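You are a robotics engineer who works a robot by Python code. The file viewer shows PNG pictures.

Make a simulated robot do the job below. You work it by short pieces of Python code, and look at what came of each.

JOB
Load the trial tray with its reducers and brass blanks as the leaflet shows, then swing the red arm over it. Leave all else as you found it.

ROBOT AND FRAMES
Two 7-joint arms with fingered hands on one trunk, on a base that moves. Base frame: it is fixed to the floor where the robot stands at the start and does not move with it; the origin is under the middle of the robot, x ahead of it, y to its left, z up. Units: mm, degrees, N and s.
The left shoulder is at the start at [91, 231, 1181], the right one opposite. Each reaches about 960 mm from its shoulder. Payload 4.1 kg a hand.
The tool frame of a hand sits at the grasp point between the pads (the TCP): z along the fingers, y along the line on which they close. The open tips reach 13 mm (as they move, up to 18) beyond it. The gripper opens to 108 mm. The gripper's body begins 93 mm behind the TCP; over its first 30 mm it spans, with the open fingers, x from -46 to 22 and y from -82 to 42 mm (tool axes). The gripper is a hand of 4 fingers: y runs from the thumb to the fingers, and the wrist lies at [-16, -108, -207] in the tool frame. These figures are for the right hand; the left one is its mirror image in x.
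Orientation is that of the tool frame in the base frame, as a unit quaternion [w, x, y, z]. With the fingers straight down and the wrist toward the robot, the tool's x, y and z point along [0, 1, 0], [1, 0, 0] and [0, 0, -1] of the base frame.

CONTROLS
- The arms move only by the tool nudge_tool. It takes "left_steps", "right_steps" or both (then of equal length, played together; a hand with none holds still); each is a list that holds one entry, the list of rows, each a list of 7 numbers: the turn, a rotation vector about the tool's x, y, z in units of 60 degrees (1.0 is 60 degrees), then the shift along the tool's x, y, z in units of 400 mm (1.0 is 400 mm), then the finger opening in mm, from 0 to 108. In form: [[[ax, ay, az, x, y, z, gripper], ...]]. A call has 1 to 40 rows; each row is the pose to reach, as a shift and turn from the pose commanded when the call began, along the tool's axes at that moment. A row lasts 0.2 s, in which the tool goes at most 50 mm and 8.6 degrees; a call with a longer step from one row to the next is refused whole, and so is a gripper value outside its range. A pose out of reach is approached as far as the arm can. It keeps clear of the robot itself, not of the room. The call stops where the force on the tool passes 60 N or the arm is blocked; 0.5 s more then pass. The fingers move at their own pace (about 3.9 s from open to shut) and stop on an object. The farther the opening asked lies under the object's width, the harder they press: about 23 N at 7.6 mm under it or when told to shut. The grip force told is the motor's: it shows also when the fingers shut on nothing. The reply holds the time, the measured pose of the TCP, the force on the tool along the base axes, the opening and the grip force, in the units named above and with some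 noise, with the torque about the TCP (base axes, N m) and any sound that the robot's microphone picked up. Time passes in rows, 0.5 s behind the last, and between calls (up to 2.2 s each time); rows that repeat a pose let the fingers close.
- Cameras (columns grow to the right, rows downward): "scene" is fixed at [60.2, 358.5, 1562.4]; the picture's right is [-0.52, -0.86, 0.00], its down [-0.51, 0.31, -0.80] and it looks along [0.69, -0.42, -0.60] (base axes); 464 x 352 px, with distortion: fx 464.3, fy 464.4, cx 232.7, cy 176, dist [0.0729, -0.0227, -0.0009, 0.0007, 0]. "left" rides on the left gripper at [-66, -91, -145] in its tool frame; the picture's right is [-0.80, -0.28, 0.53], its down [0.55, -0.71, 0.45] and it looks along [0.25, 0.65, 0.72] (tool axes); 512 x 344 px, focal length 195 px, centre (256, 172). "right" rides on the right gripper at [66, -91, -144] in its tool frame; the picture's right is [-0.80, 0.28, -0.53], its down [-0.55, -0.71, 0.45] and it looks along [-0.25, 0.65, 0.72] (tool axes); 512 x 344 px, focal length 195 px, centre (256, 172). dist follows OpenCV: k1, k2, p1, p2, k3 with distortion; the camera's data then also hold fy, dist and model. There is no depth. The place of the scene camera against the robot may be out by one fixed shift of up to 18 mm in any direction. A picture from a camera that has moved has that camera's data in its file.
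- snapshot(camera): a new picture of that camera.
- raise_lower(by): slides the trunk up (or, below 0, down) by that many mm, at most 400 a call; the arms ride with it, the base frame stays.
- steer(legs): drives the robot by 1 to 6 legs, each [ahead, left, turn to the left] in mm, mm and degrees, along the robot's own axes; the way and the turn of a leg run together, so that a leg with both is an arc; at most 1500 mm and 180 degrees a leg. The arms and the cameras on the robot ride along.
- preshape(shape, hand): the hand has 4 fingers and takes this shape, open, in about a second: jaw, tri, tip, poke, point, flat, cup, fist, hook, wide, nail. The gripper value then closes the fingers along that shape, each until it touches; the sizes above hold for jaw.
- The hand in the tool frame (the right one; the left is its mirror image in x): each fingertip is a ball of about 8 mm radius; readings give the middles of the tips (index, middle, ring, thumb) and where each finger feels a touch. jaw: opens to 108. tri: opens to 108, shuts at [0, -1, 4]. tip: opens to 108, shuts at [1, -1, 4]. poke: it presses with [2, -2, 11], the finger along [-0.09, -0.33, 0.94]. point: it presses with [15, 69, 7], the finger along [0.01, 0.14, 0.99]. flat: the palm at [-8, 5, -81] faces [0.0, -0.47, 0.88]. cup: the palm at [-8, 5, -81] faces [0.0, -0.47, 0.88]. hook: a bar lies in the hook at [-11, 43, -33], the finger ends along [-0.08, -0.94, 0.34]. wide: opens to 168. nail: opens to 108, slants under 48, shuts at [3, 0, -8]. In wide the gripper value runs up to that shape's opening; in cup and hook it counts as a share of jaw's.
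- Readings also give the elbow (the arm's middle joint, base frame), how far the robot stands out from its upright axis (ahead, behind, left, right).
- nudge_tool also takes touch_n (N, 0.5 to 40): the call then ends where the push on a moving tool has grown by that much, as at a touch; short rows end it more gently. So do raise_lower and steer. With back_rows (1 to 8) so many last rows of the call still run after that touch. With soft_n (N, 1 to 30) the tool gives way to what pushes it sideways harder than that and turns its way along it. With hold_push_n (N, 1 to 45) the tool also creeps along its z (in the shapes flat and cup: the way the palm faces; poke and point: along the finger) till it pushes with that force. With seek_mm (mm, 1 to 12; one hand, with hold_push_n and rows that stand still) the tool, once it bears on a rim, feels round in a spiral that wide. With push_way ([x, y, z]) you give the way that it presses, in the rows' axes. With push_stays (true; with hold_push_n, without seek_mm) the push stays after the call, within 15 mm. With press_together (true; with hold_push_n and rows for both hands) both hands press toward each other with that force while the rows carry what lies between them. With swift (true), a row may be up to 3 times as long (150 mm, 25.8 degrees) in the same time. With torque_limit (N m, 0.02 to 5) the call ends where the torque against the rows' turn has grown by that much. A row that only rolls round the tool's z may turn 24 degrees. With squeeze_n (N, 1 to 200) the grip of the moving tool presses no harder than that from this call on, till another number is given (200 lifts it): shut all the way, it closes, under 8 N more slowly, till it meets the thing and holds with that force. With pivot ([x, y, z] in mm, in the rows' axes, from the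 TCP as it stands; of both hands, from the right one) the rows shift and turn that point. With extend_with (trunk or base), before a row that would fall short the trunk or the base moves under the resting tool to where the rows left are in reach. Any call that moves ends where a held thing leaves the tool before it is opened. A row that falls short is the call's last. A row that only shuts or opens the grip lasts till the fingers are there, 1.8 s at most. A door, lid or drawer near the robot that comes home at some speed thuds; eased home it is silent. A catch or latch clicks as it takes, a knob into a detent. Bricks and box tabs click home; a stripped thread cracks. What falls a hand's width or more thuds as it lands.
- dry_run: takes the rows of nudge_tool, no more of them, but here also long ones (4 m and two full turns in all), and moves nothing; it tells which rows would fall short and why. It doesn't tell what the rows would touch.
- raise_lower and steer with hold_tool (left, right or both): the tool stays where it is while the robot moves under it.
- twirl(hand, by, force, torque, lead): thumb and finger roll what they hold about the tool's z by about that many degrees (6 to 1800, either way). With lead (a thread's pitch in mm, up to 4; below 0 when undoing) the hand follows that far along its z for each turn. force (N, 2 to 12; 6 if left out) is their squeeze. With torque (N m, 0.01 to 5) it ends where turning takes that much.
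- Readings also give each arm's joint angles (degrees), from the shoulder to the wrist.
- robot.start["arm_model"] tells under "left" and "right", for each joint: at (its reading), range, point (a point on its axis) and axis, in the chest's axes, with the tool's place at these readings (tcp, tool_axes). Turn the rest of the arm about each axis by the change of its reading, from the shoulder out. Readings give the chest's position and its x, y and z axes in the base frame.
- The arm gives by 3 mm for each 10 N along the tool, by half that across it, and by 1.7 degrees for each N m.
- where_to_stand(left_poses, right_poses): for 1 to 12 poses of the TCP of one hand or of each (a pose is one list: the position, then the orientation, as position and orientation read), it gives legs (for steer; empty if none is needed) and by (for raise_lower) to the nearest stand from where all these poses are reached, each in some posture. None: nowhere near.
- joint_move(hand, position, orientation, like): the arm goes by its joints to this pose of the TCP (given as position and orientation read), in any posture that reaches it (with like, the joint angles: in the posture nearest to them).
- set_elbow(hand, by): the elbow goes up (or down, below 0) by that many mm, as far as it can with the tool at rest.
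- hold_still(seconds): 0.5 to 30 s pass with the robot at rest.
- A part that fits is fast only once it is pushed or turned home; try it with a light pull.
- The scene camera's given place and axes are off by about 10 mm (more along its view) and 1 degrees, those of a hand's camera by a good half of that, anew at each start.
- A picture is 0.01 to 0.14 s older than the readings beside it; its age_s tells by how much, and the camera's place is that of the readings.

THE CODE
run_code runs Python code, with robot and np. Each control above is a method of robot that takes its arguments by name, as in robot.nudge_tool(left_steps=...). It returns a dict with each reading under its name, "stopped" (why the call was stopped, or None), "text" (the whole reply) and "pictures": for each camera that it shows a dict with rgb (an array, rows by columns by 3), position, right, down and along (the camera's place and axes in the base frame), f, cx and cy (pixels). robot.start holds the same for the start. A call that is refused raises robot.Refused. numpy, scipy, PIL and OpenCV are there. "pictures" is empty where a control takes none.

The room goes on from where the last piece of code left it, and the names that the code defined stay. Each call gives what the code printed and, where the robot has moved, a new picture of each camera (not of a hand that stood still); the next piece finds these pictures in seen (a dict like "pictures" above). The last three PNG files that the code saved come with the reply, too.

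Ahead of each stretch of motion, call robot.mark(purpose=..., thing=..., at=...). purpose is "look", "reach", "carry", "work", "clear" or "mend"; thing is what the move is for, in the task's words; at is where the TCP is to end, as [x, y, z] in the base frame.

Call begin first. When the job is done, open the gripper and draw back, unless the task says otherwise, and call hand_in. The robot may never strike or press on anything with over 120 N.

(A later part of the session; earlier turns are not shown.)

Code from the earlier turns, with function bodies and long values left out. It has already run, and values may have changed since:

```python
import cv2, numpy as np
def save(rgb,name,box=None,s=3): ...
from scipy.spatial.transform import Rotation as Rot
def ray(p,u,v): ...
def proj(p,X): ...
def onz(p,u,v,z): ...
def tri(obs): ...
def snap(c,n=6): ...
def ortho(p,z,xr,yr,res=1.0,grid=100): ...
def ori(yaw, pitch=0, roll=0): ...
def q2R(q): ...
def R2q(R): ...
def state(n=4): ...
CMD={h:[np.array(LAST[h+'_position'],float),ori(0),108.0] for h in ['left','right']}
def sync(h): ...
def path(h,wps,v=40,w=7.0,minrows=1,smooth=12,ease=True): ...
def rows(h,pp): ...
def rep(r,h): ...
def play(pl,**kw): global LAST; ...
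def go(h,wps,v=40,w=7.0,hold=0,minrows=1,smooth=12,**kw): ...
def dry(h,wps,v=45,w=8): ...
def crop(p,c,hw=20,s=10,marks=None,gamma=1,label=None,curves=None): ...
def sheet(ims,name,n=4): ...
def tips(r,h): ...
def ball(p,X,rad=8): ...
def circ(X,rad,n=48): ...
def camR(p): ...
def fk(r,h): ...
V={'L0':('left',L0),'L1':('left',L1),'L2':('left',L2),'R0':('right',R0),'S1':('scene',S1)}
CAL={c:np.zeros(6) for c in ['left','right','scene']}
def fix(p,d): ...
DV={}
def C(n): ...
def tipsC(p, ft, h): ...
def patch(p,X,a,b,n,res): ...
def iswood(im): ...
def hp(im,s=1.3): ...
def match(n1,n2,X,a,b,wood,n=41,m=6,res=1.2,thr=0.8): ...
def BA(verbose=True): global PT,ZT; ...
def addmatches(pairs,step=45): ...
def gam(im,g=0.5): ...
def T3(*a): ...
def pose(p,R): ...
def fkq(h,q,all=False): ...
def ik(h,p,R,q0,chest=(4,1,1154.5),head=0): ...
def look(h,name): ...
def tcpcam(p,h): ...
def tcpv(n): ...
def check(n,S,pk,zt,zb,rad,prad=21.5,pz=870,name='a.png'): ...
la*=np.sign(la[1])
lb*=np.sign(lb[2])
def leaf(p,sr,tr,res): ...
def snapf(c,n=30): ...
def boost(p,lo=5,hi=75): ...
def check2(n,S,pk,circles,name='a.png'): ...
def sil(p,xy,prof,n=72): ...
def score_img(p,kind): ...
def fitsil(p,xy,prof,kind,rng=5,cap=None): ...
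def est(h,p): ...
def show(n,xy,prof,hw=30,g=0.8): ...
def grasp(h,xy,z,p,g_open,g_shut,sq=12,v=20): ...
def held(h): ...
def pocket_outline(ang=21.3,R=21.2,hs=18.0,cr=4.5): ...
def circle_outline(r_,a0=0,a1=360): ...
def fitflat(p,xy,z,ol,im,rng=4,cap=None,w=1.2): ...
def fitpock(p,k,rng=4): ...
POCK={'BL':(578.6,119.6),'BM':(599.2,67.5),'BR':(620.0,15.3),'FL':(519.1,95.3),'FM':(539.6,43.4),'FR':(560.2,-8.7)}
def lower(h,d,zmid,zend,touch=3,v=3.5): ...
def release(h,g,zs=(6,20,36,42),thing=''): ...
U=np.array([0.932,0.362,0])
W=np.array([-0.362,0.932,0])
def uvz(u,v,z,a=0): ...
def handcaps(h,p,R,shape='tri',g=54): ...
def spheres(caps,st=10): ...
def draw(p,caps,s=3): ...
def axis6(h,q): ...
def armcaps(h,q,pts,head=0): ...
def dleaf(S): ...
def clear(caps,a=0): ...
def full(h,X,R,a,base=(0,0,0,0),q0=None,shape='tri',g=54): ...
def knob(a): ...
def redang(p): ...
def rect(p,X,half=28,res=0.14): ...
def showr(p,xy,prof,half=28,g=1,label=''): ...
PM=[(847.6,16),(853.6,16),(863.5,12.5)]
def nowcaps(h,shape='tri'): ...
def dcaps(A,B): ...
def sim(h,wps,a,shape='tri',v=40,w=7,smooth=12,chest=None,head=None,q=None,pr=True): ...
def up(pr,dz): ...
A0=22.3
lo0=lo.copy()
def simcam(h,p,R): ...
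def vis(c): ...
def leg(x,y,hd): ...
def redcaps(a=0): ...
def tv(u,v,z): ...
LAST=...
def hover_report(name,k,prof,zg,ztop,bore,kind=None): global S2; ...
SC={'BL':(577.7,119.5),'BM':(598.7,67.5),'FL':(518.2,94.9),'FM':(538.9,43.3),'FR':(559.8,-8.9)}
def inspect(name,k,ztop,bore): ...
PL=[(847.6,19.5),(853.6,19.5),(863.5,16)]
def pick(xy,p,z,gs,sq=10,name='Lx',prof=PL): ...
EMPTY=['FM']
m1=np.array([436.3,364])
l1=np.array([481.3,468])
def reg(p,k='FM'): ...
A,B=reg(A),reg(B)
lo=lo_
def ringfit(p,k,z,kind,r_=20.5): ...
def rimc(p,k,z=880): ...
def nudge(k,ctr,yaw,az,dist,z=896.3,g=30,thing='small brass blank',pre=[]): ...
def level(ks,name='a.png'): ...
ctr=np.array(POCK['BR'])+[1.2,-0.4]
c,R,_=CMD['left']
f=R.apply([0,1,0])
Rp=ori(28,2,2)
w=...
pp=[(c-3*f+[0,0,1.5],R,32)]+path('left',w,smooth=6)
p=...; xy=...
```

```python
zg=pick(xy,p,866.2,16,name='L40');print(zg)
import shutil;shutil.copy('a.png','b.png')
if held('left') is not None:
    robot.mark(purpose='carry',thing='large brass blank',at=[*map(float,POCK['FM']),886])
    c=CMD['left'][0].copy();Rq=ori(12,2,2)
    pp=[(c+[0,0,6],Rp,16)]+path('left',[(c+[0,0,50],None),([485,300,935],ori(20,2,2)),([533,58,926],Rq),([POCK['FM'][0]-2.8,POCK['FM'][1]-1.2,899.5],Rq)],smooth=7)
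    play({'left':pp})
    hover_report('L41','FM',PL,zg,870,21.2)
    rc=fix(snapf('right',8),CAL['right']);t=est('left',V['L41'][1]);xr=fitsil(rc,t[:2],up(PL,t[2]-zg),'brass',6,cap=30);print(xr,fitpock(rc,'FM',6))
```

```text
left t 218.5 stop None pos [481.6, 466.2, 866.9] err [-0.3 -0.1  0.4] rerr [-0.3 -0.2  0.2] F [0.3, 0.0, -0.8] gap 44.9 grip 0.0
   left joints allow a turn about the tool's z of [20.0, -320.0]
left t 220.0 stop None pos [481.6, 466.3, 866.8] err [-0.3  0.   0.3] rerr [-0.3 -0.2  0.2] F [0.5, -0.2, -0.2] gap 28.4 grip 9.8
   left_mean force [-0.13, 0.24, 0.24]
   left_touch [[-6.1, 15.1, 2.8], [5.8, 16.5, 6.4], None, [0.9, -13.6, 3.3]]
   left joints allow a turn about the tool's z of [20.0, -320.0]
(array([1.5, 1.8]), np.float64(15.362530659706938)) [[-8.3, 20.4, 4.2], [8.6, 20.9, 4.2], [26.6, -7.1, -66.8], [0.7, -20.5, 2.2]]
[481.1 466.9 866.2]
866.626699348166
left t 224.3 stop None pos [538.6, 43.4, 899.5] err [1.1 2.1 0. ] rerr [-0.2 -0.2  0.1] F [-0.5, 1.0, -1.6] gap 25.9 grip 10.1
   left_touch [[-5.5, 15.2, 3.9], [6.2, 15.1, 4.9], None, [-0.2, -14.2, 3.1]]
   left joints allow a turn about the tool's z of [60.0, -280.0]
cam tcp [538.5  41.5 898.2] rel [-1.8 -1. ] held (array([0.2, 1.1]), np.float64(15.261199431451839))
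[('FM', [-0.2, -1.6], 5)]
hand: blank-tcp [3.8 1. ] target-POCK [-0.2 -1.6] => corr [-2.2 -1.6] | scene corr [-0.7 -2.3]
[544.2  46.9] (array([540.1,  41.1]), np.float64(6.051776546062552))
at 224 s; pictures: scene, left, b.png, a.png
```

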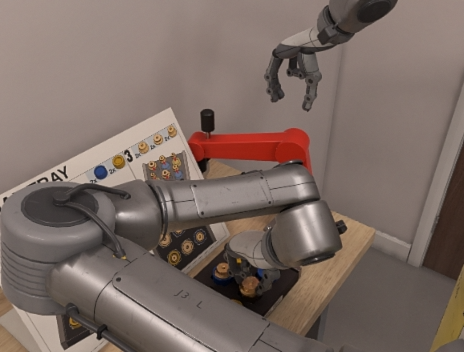

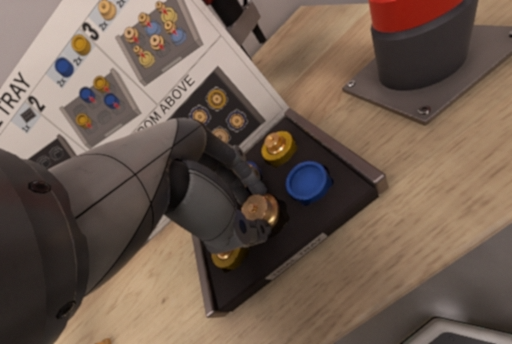

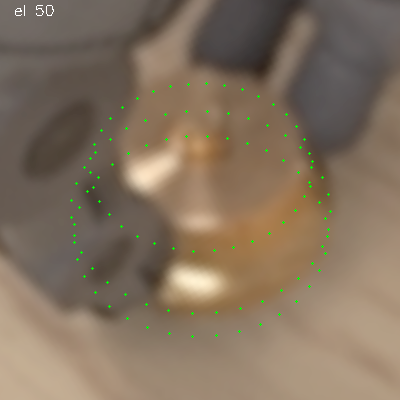

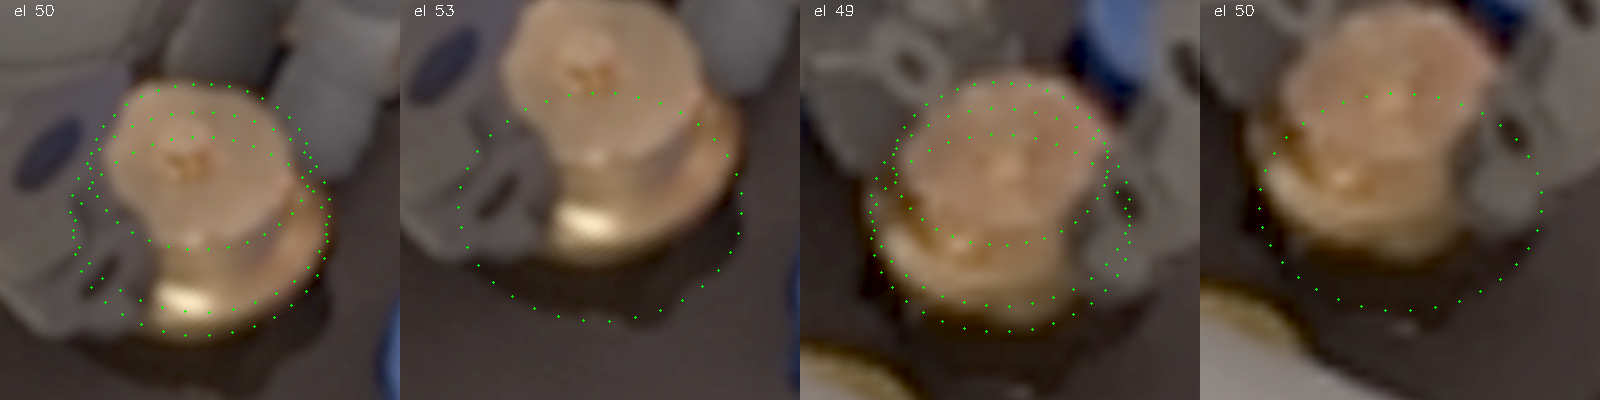

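```python
r=lower('left',[-1.0,-1.3],895,886.0,v=3)
if not r['stopped'] and r['left_contact_force'][2]<1.0:
    release('left',42,thing='large brass blank')
inspect('L42','FM',870,21)
```

```text
left t 226.0 stop None pos [538.1, 41.5, 885.1] err [ 1.6  1.5 -0.9] rerr [ 0.2 -0.2  0.1] F [0.2, 0.7, -1.3] gap 25.4 grip 9.6
   left_touch [[-6.2, 15.0, 4.6], [6.9, 15.8, 3.4], None, [1.1, -14.4, 4.2]]
   left joints allow a turn about the tool's z of [60.0, -280.0]
left t 228.2 stop None pos [536.7, 41.9, 927.6] err [ 0.2  1.9 -0.4] rerr [ 0.2 -0.4  0.1] F [0.6, 0.2, -0.8] gap 43.3 grip 0.0
   left joints allow a turn about the tool's z of [70.0, -280.0]
[538.4  40.5 928.3] None
at 228 s; pictures: scene, left, a.png
```

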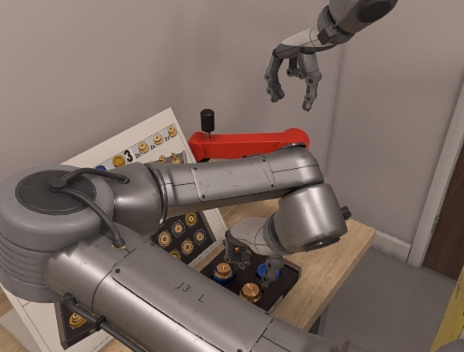

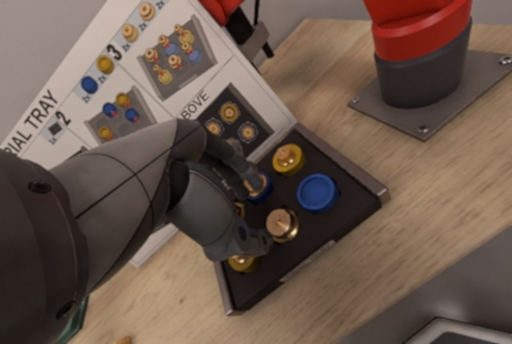

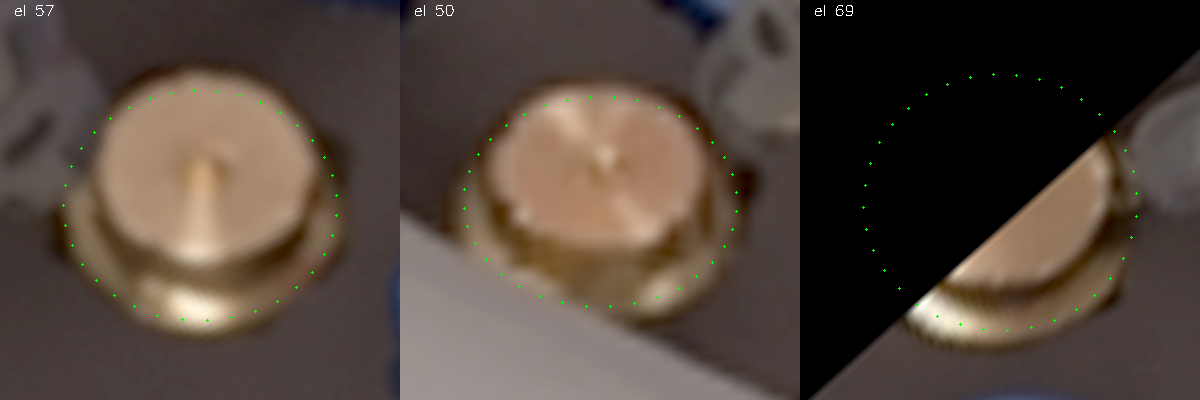

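```python
Rp=ori(30,2,2)
w=[([505,140,932],ori(18,2,2),40),([*(m1+[8,-20]),922],Rp),([*m1,905],Rp),([*m1,889],Rp)]
if 'every row' in dry('left',w+[([*m1,866],Rp)])['text']:
    robot.mark(purpose='reach',thing='medium brass blank',at=[*m1,866])
    go('left',w,smooth=7)
    p=look('left','L43');xy=fitsil(C('L43'),m1,PM,'brass',cap=25);print(xy,tcpcam(p,'left')[0],LAST['left_joint angles'])
    s=fix(snapf('scene',8),CAL['scene']+DV['S1']);rc=fix(snapf('right',8),CAL['right']);RFR=rimc(rc,'FR');SC['FR']=rimc(s,'FR');print(RFR,SC['FR'])
    sheet([showr(C('L43'),xy,PM,g=0.7,half=30)]+[showr(q,SC[k],[(870,21.2),(877.5,16)],28,0.8,k) for q,k in ((s,'FM'),(s,'BL'),(rc,'FM'))],'a.png',4)
```

```text
every row is in reach
left fingertips at the last pose, as now bent (base frame): [[466.0, 370.0, 863.0], [457.0, 387.0, 863.0], [415.0, 381.0, 926.0], [410.0, 352.0, 862.0]]
left t 231.4 stop None pos [436.0, 364.2, 889.0] err [-0.3  0.2  0. ] rerr [ 0.1 -0.3 -0. ] F [0.0, -1.1, 0.0] gap 40.9 grip 0.0
   left joints allow a turn about the tool's z of [40.0, -300.0]
[437.3 365. ] [436.5 365.4 889.6] [84.8, 82.4, -94.2, 136.7, -135.1, 66.0, -88.8]
[559.2 -10.8] [559.4  -9.4]
at 231 s; pictures: scene, left, a.png
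```

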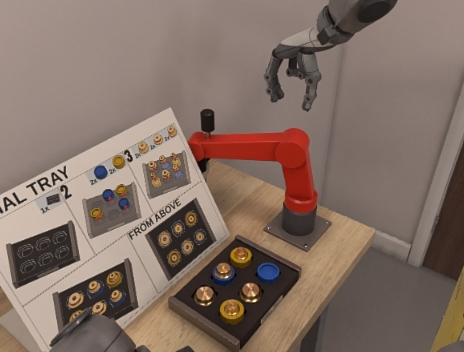

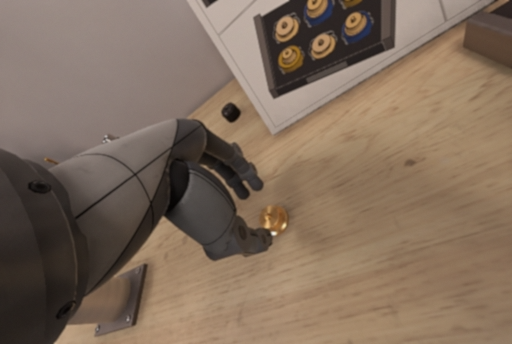

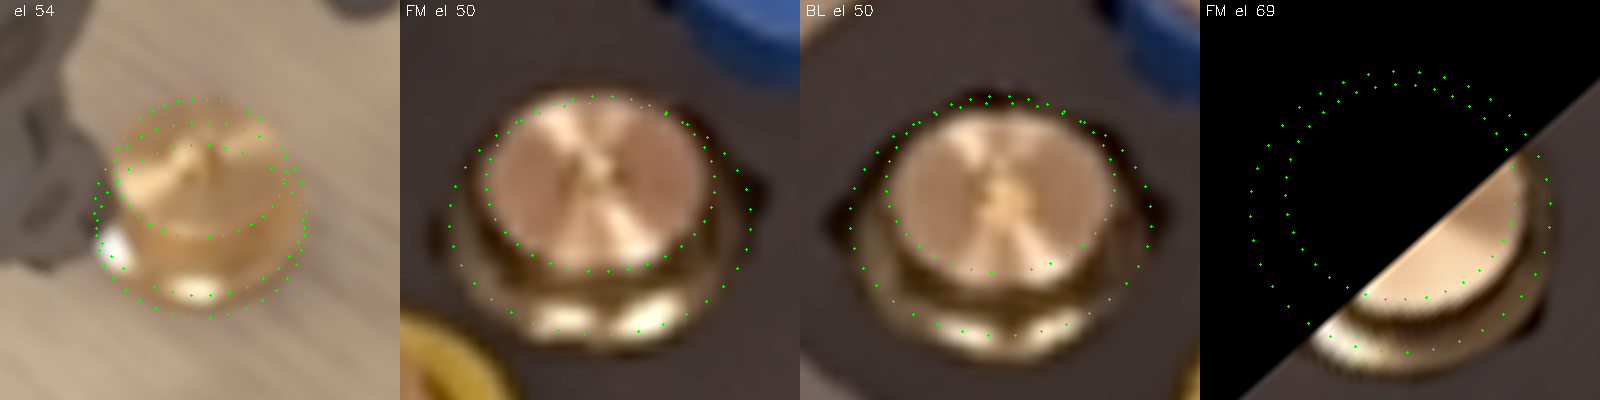

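```python
zg=pick(xy,p,866.0,9,sq=9,name='L44',prof=PM);print(zg);EMPTY=[]
shutil.copy('a.png','b.png')
if held('left') is not None:
    robot.mark(purpose='carry',thing='medium brass blank',at=[*map(float,POCK['FR']),896])
    c=CMD['left'][0].copy();Rq=ori(10,2,2)
    pp=[(c+[0,0,6],Rp,9)]+path('left',[(c+[0,0,45],None),([505,140,935],ori(18,2,2)),([552,0,930],Rq),([557.2,-12,909.5],Rq)],smooth=7)
    play({'left':pp})
    hover_report('L45','FR',PM,zg,880,17.5,'blue')
```

```text
left t 232.9 stop None pos [435.7, 364.0, 866.0] err [-1.4  0.4  0.3] rerr [ 0.  -0.2  0.1] F [-1.0, 0.3, -0.3] gap 40.9 grip 0.0
   left joints allow a turn about the tool's z of [40.0, -300.0]
left t 234.8 stop None pos [437.4, 365.5, 866.8] err [0.3 1.9 1.1] rerr [ 0.1 -0.4  0.1] F [-0.8, -0.3, 2.3] gap 18.7 grip 8.1
   left_mean force [-0.01, -0.13, 0.89]
   left_touch [[-5.8, 10.9, 4.1], [5.3, 14.0, 12.7], None, [1.1, -12.7, 4.0]]
   left joints allow a turn about the tool's z of [40.0, -300.0]
(array([3. , 0.7]), np.float64(13.515149354718409)) [[-9.8, 14.7, 3.9], [10.2, 17.1, 4.5], [27.0, -5.7, -69.2], [1.0, -19.6, 2.1]]
[437.8 362.9 866.7]
866.5113774322526
left t 238.1 stop None pos [559.3, -10.5, 908.8] err [ 2.1  1.5 -0.7] rerr [ 0. -0.  0.] F [-0.4, -0.2, -0.8] gap 17.8 grip 8.8
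   left_touch [[-6.1, 10.3, 3.5], [4.8, 15.3, 13.2], None, [0.9, -12.5, 3.5]]
   left joints allow a turn about the tool's z of [70.0, -280.0]
cam tcp [558.5 -11.3 909.5] rel [-1.9 -1.5] held (array([4.7, 1.1]), np.float64(14.15965910592572))
[]
hand: blank-tcp [1.  0.6] target-POCK [-1.8  1.2] => corr [-0.9  2.1] | scene corr [-0.5  1.5]
at 238 s; pictures: scene, left, b.png, a.png
```

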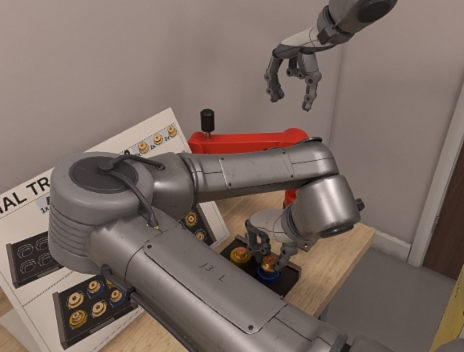

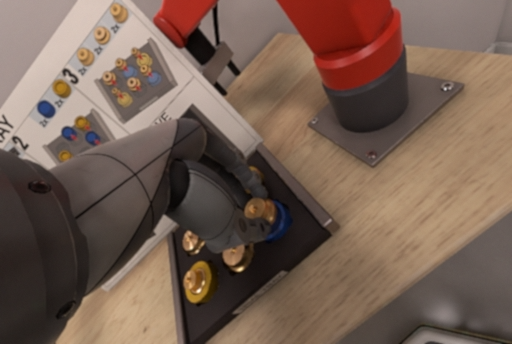

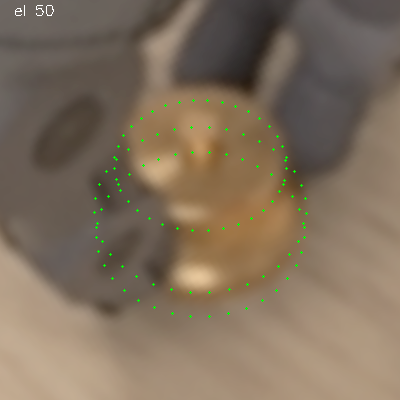

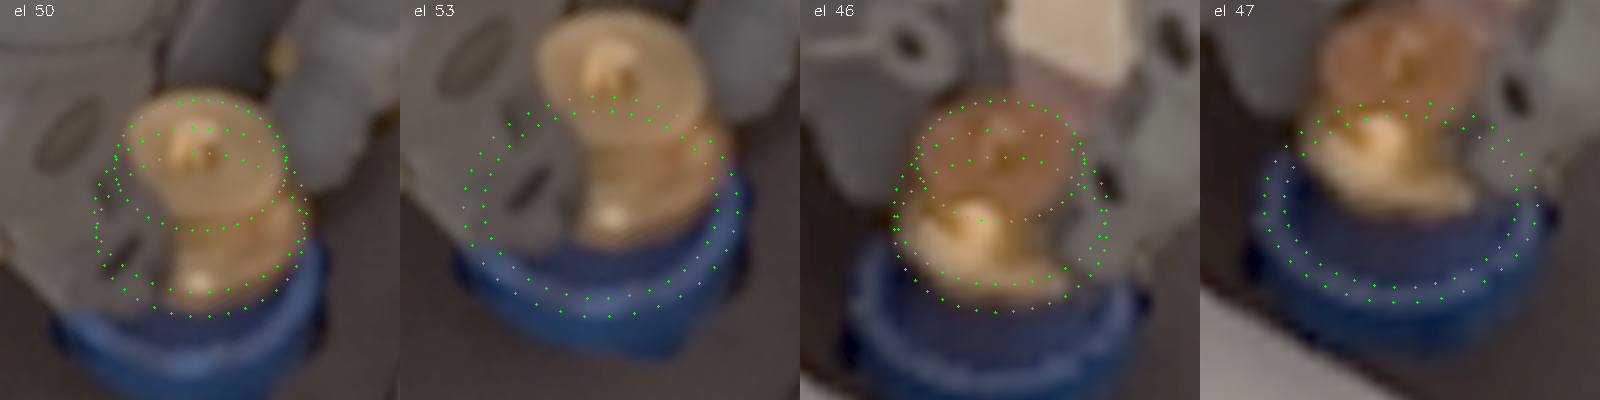

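```python
r=lower('left',[0.1,1.2],905,896.2,v=3)
if not r['stopped'] and r['left_contact_force'][2]<1.3:
    release('left',36,thing='medium brass blank')
level(['FR']);print(tcpcam(snap('left',1),'left')[0])
```

```text
left t 239.8 stop None pos [559.4, -11.7, 897.3] err [ 2.1 -0.9  1.1] rerr [-0.  -0.1  0. ] F [0.5, -0.1, 0.5] gap 19.3 grip 8.8
   left_touch [[-5.4, 10.5, 4.5], [4.4, 13.9, 12.0], None, [0.5, -12.3, 3.3]]
   left joints allow a turn about the tool's z of [60.0, -280.0]
left t 242.7 stop None pos [557.9, -9.5, 938.4] err [0.6 1.3 0.2] rerr [-0.  -0.1  0. ] F [-0.4, 0.0, 0.2] gap 37.6 grip 0.2
   left joints allow a turn about the tool's z of [70.0, -280.0]
[559.6 -10.4 937.7]
at 243 s; pictures: scene, left, a.png
```

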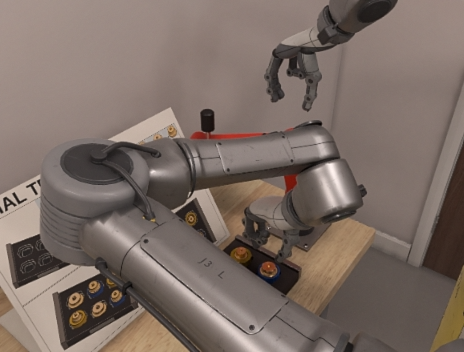

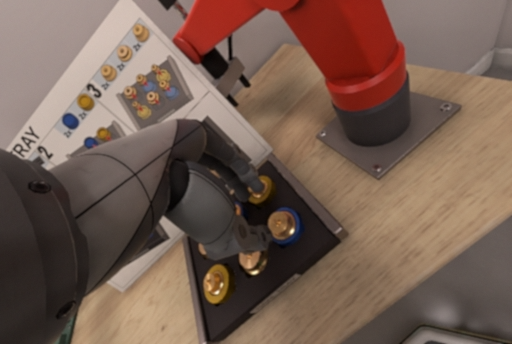

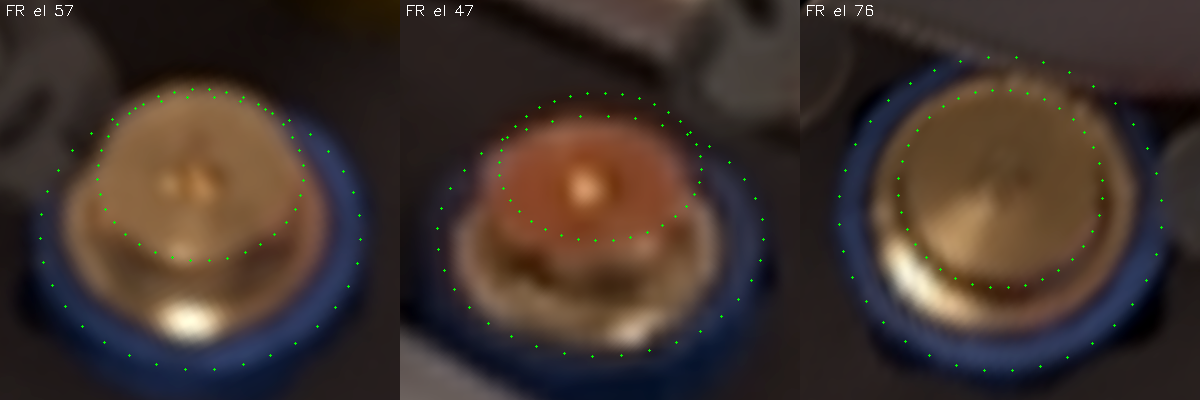

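```python
look('left','L46');look('right','R15');V['S6']=('scene',snap('scene'));DV['S6']=DV['S1']
cor=lambda o,a,b:{'BR':o,'BL':o+423*a,'TR':o+300*b,'TL':o+423*a+300*b}
c0s=cor(lo0,la,lb);c1s=cor(lo,la,lb)
ims=[crop(C(n),proj(C(n),cs[k]),12,10,marks=[proj(C(n),cs[k])],label=n+' '+k) for n,k,cs in [('L1','TL',c0s),('L1','BL',c0s),('S1','TR',c0s),('S1','BR',c0s),('R1','TR',c0s),('S6','TR',c1s),('R15','TR',c1s),('R15','BR',c1s),('L46','BR',c1s),('L46','BL',c1s),('L43','BL',c1s),('L39','BL',c1s)]]
sheet(ims,'a.png',6)
for n,uv in [('L43',(273,134)),('L39',(352,142)),('L46',(122,291)),('L46',(273,150)),('R15',(135,204))]: print(n,onz(C(n),*uv,851))
print(c0s)
sheet([crop(C('L29'),(412,100),100,3),crop(C('R10'),(250,60),100,3,gamma=0.6)],'b.png',2)
```

```text
L43 [563.2 385.5 851. ]
L39 [561.8 383.7 851. ]
L46 [562.6 389.4 851. ]
L46 [705. -10. 851.]
R15 [706.6 -11.  851. ]
{'BR': array([712.8, -18.4, 851.1]), 'BL': array([561.9, 376.7, 851.1]), 'TR': array([ 852.3,   34.9, 1111.3]), 'TL': array([ 701.4,  430. , 1111.3])}
at 243 s; pictures: a.png, b.png
```

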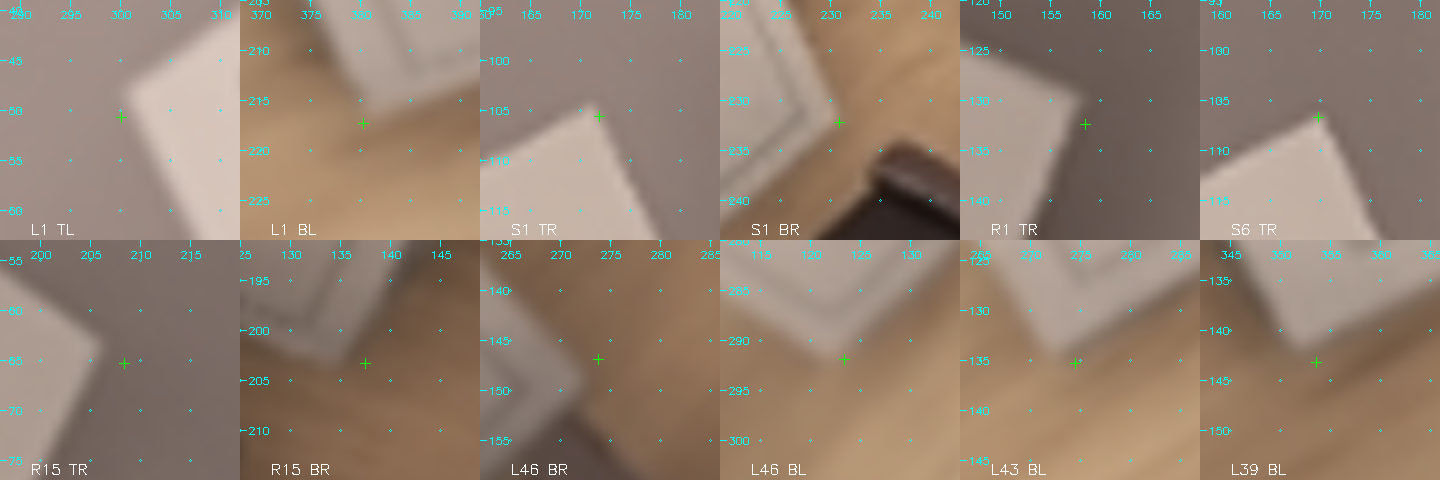

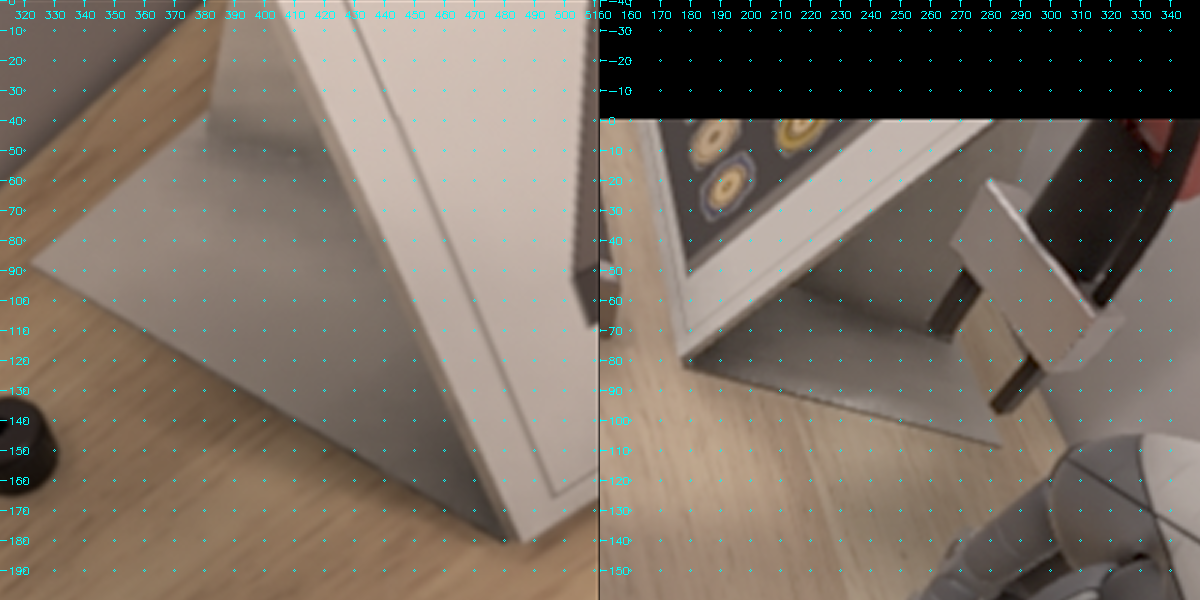

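```python
def UV(X): return np.array([X@U,X@W,X[2]]).round()
def onv(p,u,v,vv): o,d=ray(p,u,v);return o+d*(vv-o@W)/(d@W)
g1=onz(C('L29'),380,41,850);print(UV(g1),UV(onv(C('L29'),386.5,0,g1@W)),UV(onz(C('L29'),321.5,87,850)))
g2=onz(C('R10'),212,55,850);print(UV(g2),UV(onz(C('R10'),262,72,850)),[UV(onv(C('R10'),u,v,g2@W)) for u,v in [(294,0),(290,22)]],UV(onz(C('R10'),283,108,850)))
print(UV(onz(C('R6'),290/2.5,153/2.5,850)),UV(onz(C('R6'),465/2.5,190/2.5,850)))
sheet([crop(C(n),c,100,4,gamma=0.5,label=n) for n,c in [('R6',(170,90)),('R11',(250,90)),('L14',(412,150)),('L30',(412,90)),('R5',(100,90)),('R7',(170,90))]],'a.png',3)
```

```text
[847.  64. 850.] [834.  64. 899.] [854. 151. 850.]
[ 722. -180.  850.] [ 830. -175.  850.] [array([ 801., -180.,  971.]), array([ 816., -180.,  946.])] [ 847. -263.  850.]
[ 704. -174.  850.] [ 786. -178.  850.]
at 243 s; pictures: none, as the robot has not moved
```

View /workdir/runs/start0/a.png

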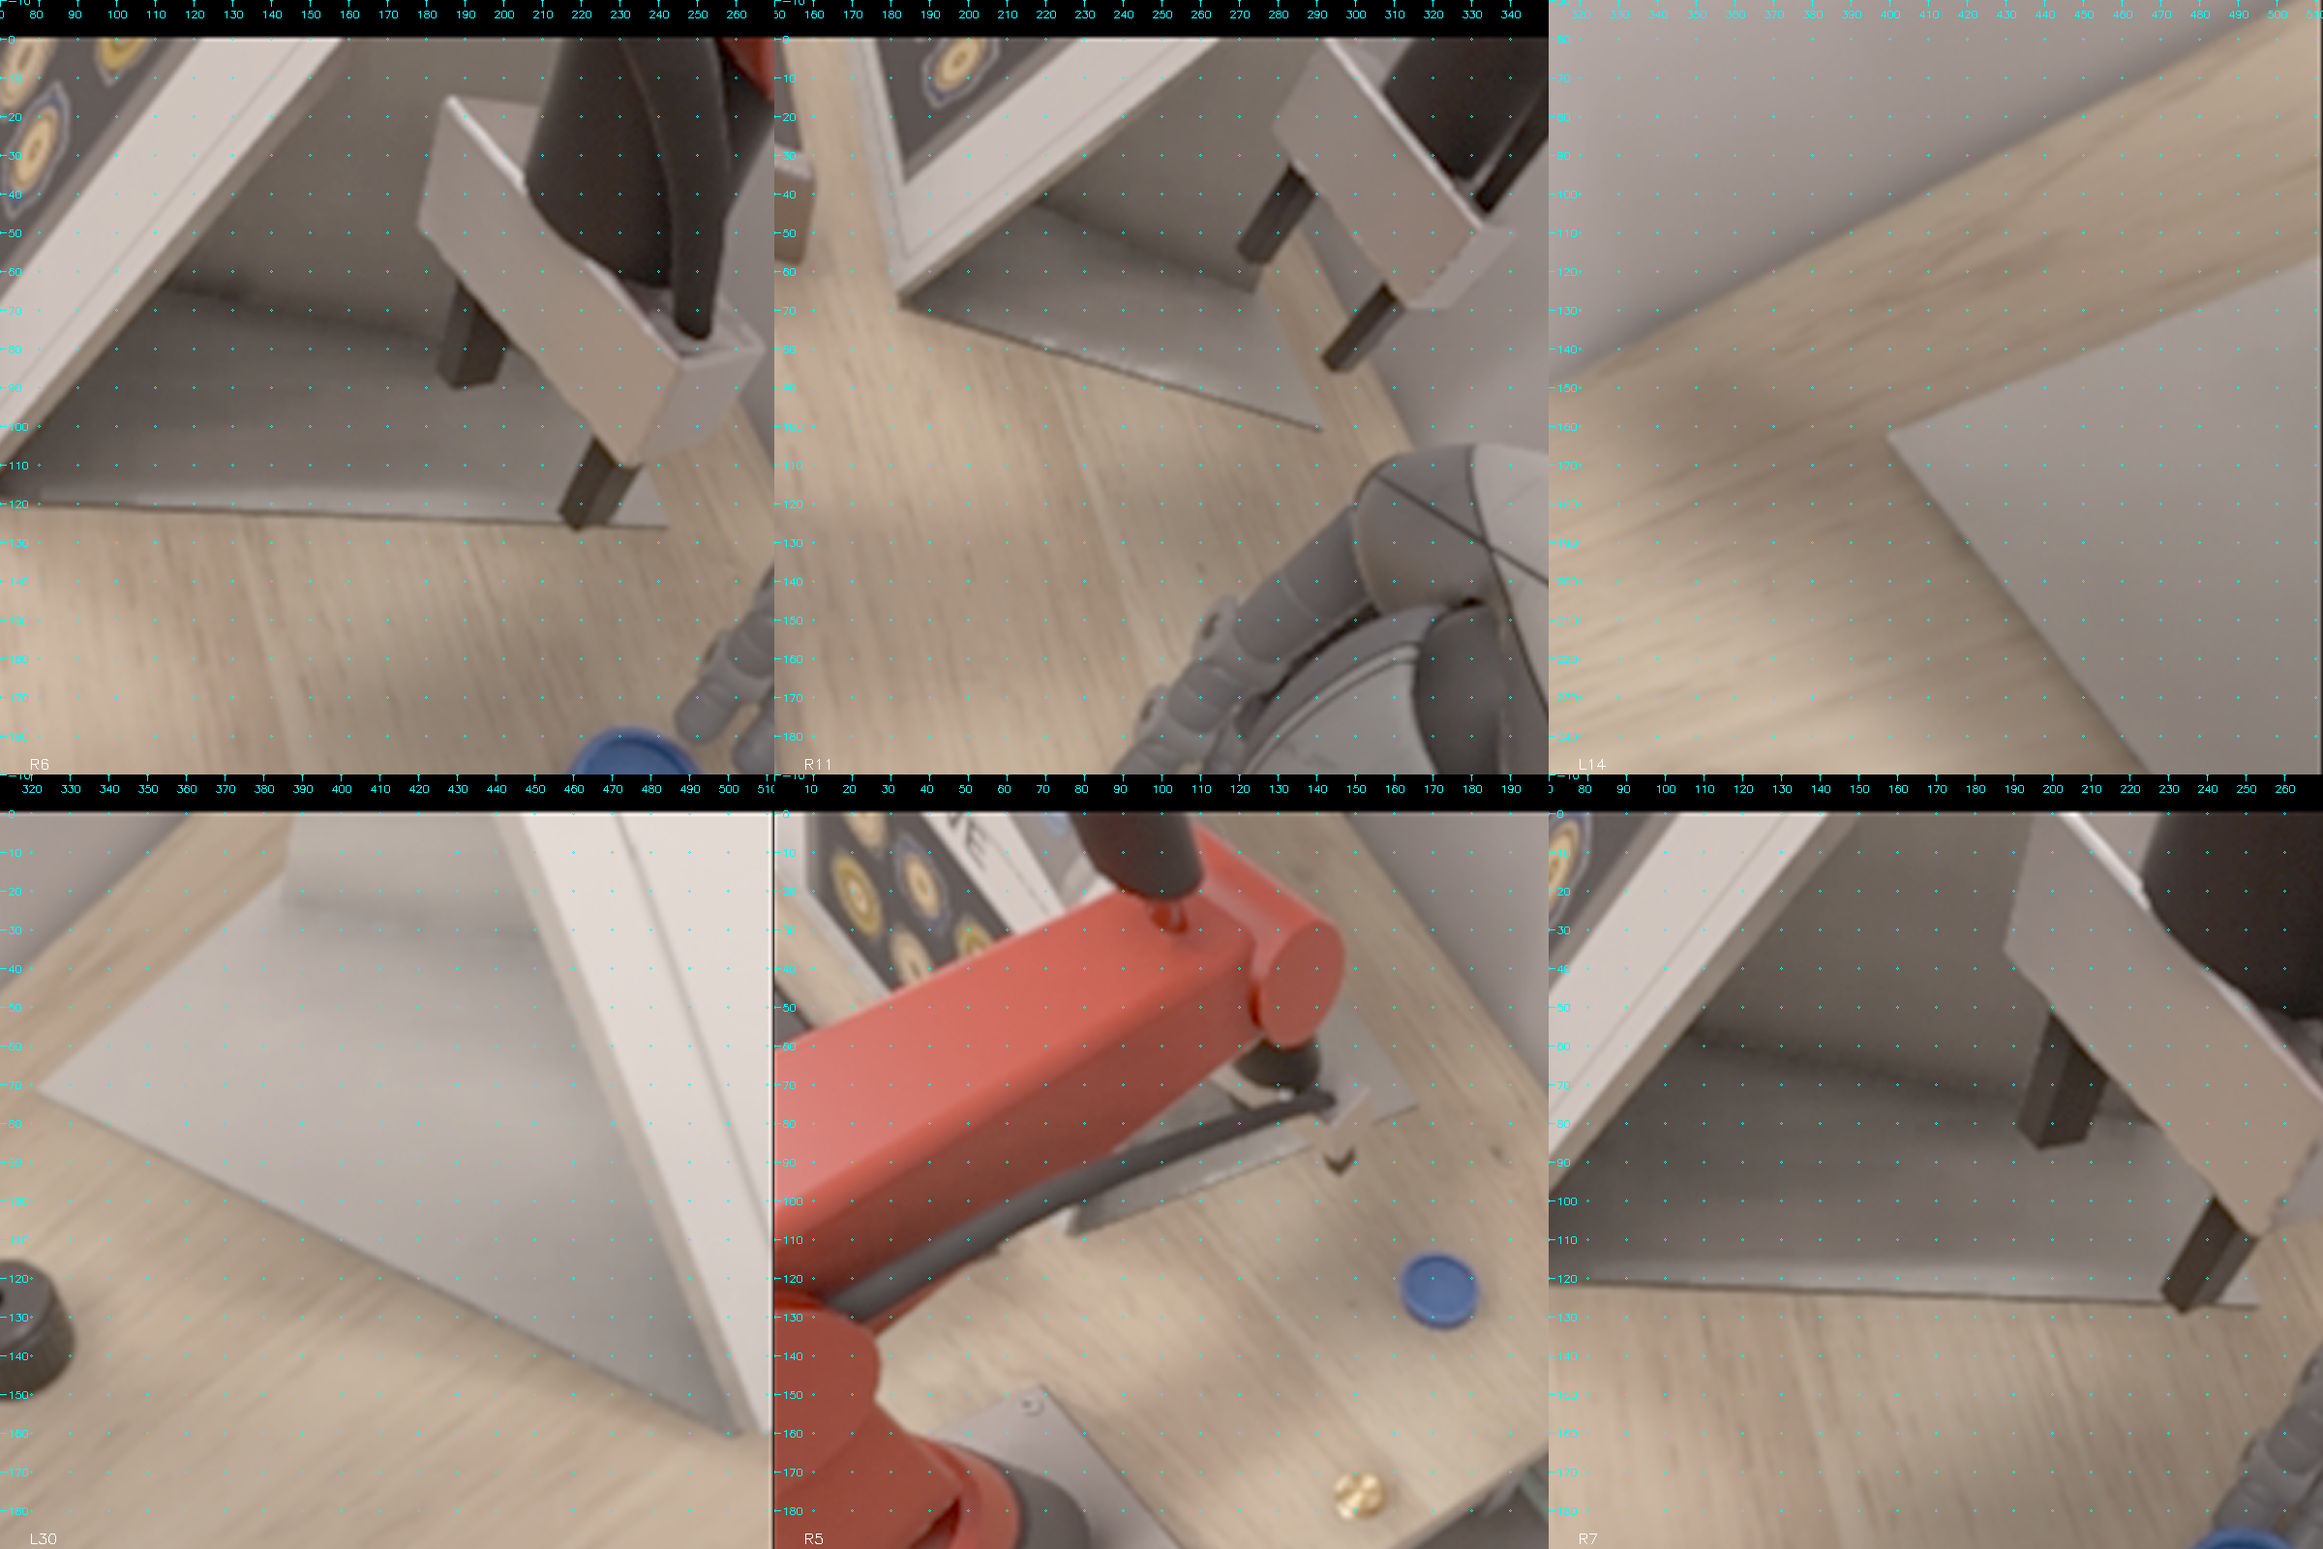

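```python
BRn,BLn=np.array([706.5,-9,851.]),np.array([562,385,851.])
la0,lb0=la.copy(),lb.copy()
la=(BLn-BRn)/np.linalg.norm(BLn-BRn);Un=np.array([la[1],-la[0],0]);lb=0.498*Un+np.array([0,0,0.867]);lo=BRn;ln=0.867*Un-np.array([0,0,0.498])
YL=np.degrees(np.arctan2(Un[1],Un[0]));MID=(BRn+BLn)/2
GP=MID+286*lb+3*ln;Rg=ori(YL,-28);print(YL,GP,UV(GP))
pre=GP+5*Un+[0,0,48]
w=[([590,60,1010],ori(15,-3),45),(pre-75*Un+[0,0,0],ori(YL,-16)),(pre,ori(YL,-22))]
sim('left',w+[(GP+6*Un+[0,0,22],ori(YL,-26)),(GP,Rg)],A0,smooth=6)
if 'every row' in dry('left',w+[(GP,Rg)])['text']:
    robot.mark(purpose='reach',thing='leaflet',at=GP.tolist())
    go('left',w,smooth=6)
    p=look('left','L47');print(tcpcam(p,'left')[0],LAST['left_joint angles'])
    edge=np.array([lo+302*lb+s_*la for s_ in range(0,421,10)])
    s=fix(snapf('scene',8),CAL['scene']+DV['S1']);rc=fix(snapf('right',8),CAL['right'])
    sheet([crop(C('L47'),(290,200),100,3,curves=[proj(C('L47'),edge)]),crop(s,(120,120),100,3,curves=[proj(s,edge)]),crop(rc,(110,100),100,3,curves=[proj(rc,edge)])],'b.png',3)
    sheet([showr(s,SC['FR'],[(880,20.5),(892.5,12.6)],25,0.7),showr(rc,RFR,[(880,20.5),(892.5,12.6)],25,0.7)],'a.png',2)
```

```text
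20.140576203475167 [ 770.4  237.9 1097.5] [ 804.  -57. 1097.]
[563.   2. 951.] e 0 mg 28 hand [ 96. 122. 332.] arm [160. 293. 356.] other 85
[575.  28. 978.] e 0 mg 30 hand [115. 117. 310.] arm [187. 280. 361.] other 85
[ 588.   55. 1004.] e 0 mg 32 hand [127. 111. 287.] arm [218. 268. 347.] other 103
[ 605.   80. 1028.] e 0 mg 36 hand [137.  99. 261.] arm [238. 251. 311.] other 115
[ 624.  106. 1051.] e 0 mg 42 hand [146.  85. 232.] arm [261. 238. 275.] other 113
[ 644.  132. 1073.] e 0 mg 41 hand [155.  71. 204.] arm [276. 231. 241.] other 124
[ 663.  158. 1096.] e 0 mg 39 hand [168.  57. 176.] arm [287. 231. 208.] other 146
[ 682.  183. 1118.] e 0 mg 40 hand [186.  43. 148.] arm [303. 235. 177.] other 176
[ 702.  208. 1140.] e 0 mg 37 hand [207.  36. 119.] arm [322. 242. 146.] other 210
[ 734.  225. 1145.] e 0 mg 29 hand [214.  13.  82.] arm [326. 233. 105.] other 245
[ 768.  237. 1142.] e 0 mg 19 hand [218.  13.  45.] arm [326. 221.  66.] other 269
[ 774.  239. 1111.] e 0 mg 15 hand [206.  17.  34.] arm [309. 189.  45.] other 273
[ 770.  238. 1097.] e 0 mg 15 hand [201.   8.  36.] arm [300. 176.  43.] other 271
every row is in reach
left fingertips at the last pose, as now bent (base frame): [[792.0, 238.0, 1083.0], [787.0, 255.0, 1083.0], [780.0, 272.0, 1155.0], [747.0, 233.0, 1108.0]]
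left t 245.7 stop None pos [774.6, 241.5, 1146.1] err [-0.5  1.8  0.6] rerr [ 0.1 -0.2  0. ] F [-1.1, -0.4, 0.5] gap 46.0 grip 0.0
   left joints allow a turn about the tool's z of [10.0, -40.0]
[ 774.6  240.3 1146.3] [105.4, 28.5, -73.4, 38.6, -87.3, 91.3, -153.1]
at 246 s; pictures: scene, left, b.png, a.png
```

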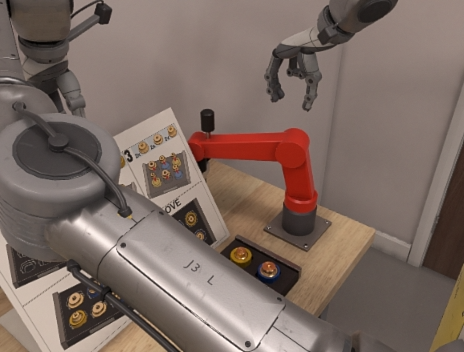

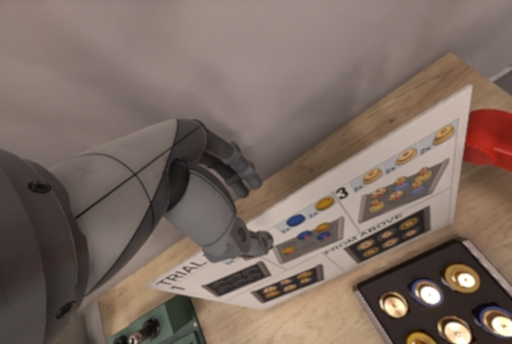

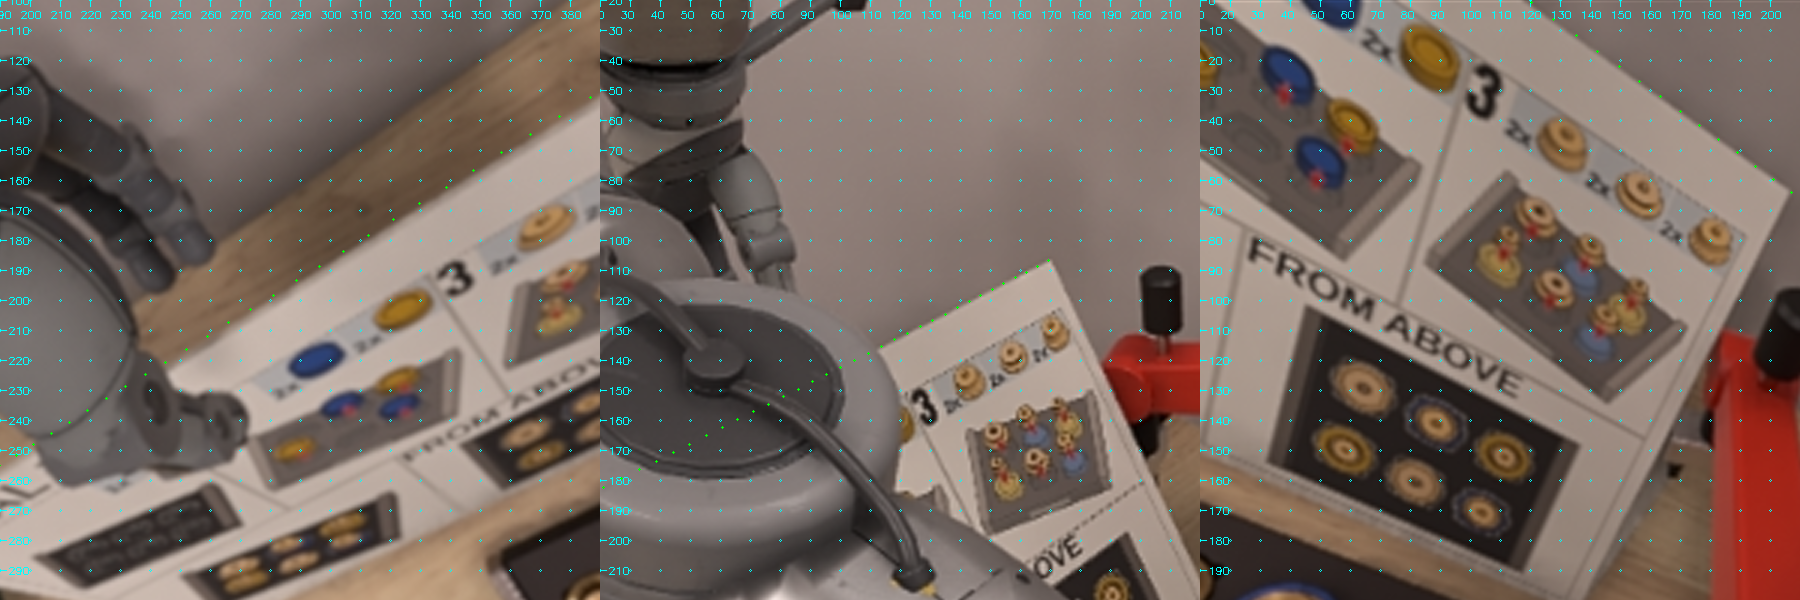

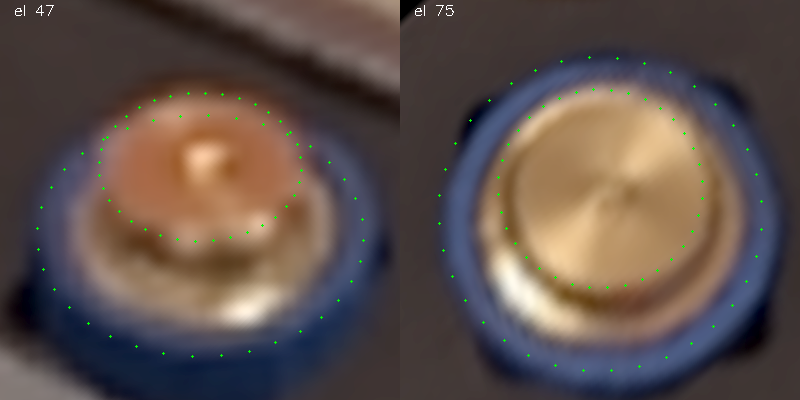

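```python
GP=GP-[0,1,0]
r=go('left',[(GP+6*Un+[0,0,22],ori(YL,-26),40),(GP,Rg,34)],v=12,w=4,smooth=3,touch_n=4)
if not r['stopped']:
    r=go('left',[(GP,Rg,0)],hold=2,squeeze_n=20);print(r['left_moment'],r['left_fingertips'])
    look('left','L48');save(V['L48'][1]['rgb'],'a.png',(150,100,400,300),4)
def leafpose(th,dv=0,dz=0,du=0,yaw=0):
    Q=Rot.from_euler('z',yaw,degrees=True)*Rot.from_rotvec(-np.radians(th)*la);piv=MID-[0,0,3]
    return piv+Q.apply(GP-piv)+dv*la+du*Un+[0,0,dz],Q*Rg,0
print(UV(leafpose(18)[0]),UV(leafpose(18,135,15)[0]))
print(robot.dry_run(left_steps=[rows('left',[leafpose(t) for t in range(3,19,3)]+[leafpose(18,d,15) for d in (30,60,90,120,140)])])['text'])
```

```text
left t 248.3 stop None pos [770.8, 238.9, 1097.1] err [ 0.4  2.  -0.4] rerr [ 0.2 -0.2  0.1] F [1.0, 0.3, 1.5] gap 36.4 grip 0.0
   left joints allow a turn about the tool's z of [10.0, -40.0]
left t 252.1 stop None pos [768.9, 238.6, 1098.1] err [-1.5  1.7  0.6] rerr [ 0.2 -0.2  0.1] F [0.7, 0.3, 0.7] gap 0.3 grip 19.5
   left_mean force [0.12, 0.03, 0.14]
   left_touch [[-8.8, -3.3, 4.3], [9.9, -3.8, 3.0], None, [-0.5, -6.3, 2.7]]
   left joints allow a turn about the tool's z of [10.0, -40.0]
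[0.01, 0.0, -0.02] [[-10.5, -0.3, 3.8], [11.0, 0.6, 3.3], [27.0, -4.8, -71.1], [0.1, -12.7, 2.2]]
[ 720.  -56. 1130.] [ 722.   78. 1145.]
every row is in reach
left fingertips at the last pose, as now bent (base frame): [[645.0, 331.0, 1141.0], [639.0, 351.0, 1142.0], [640.0, 368.0, 1216.0], [630.0, 336.0, 1146.0]]
at 252 s; pictures: scene, left, a.png
```

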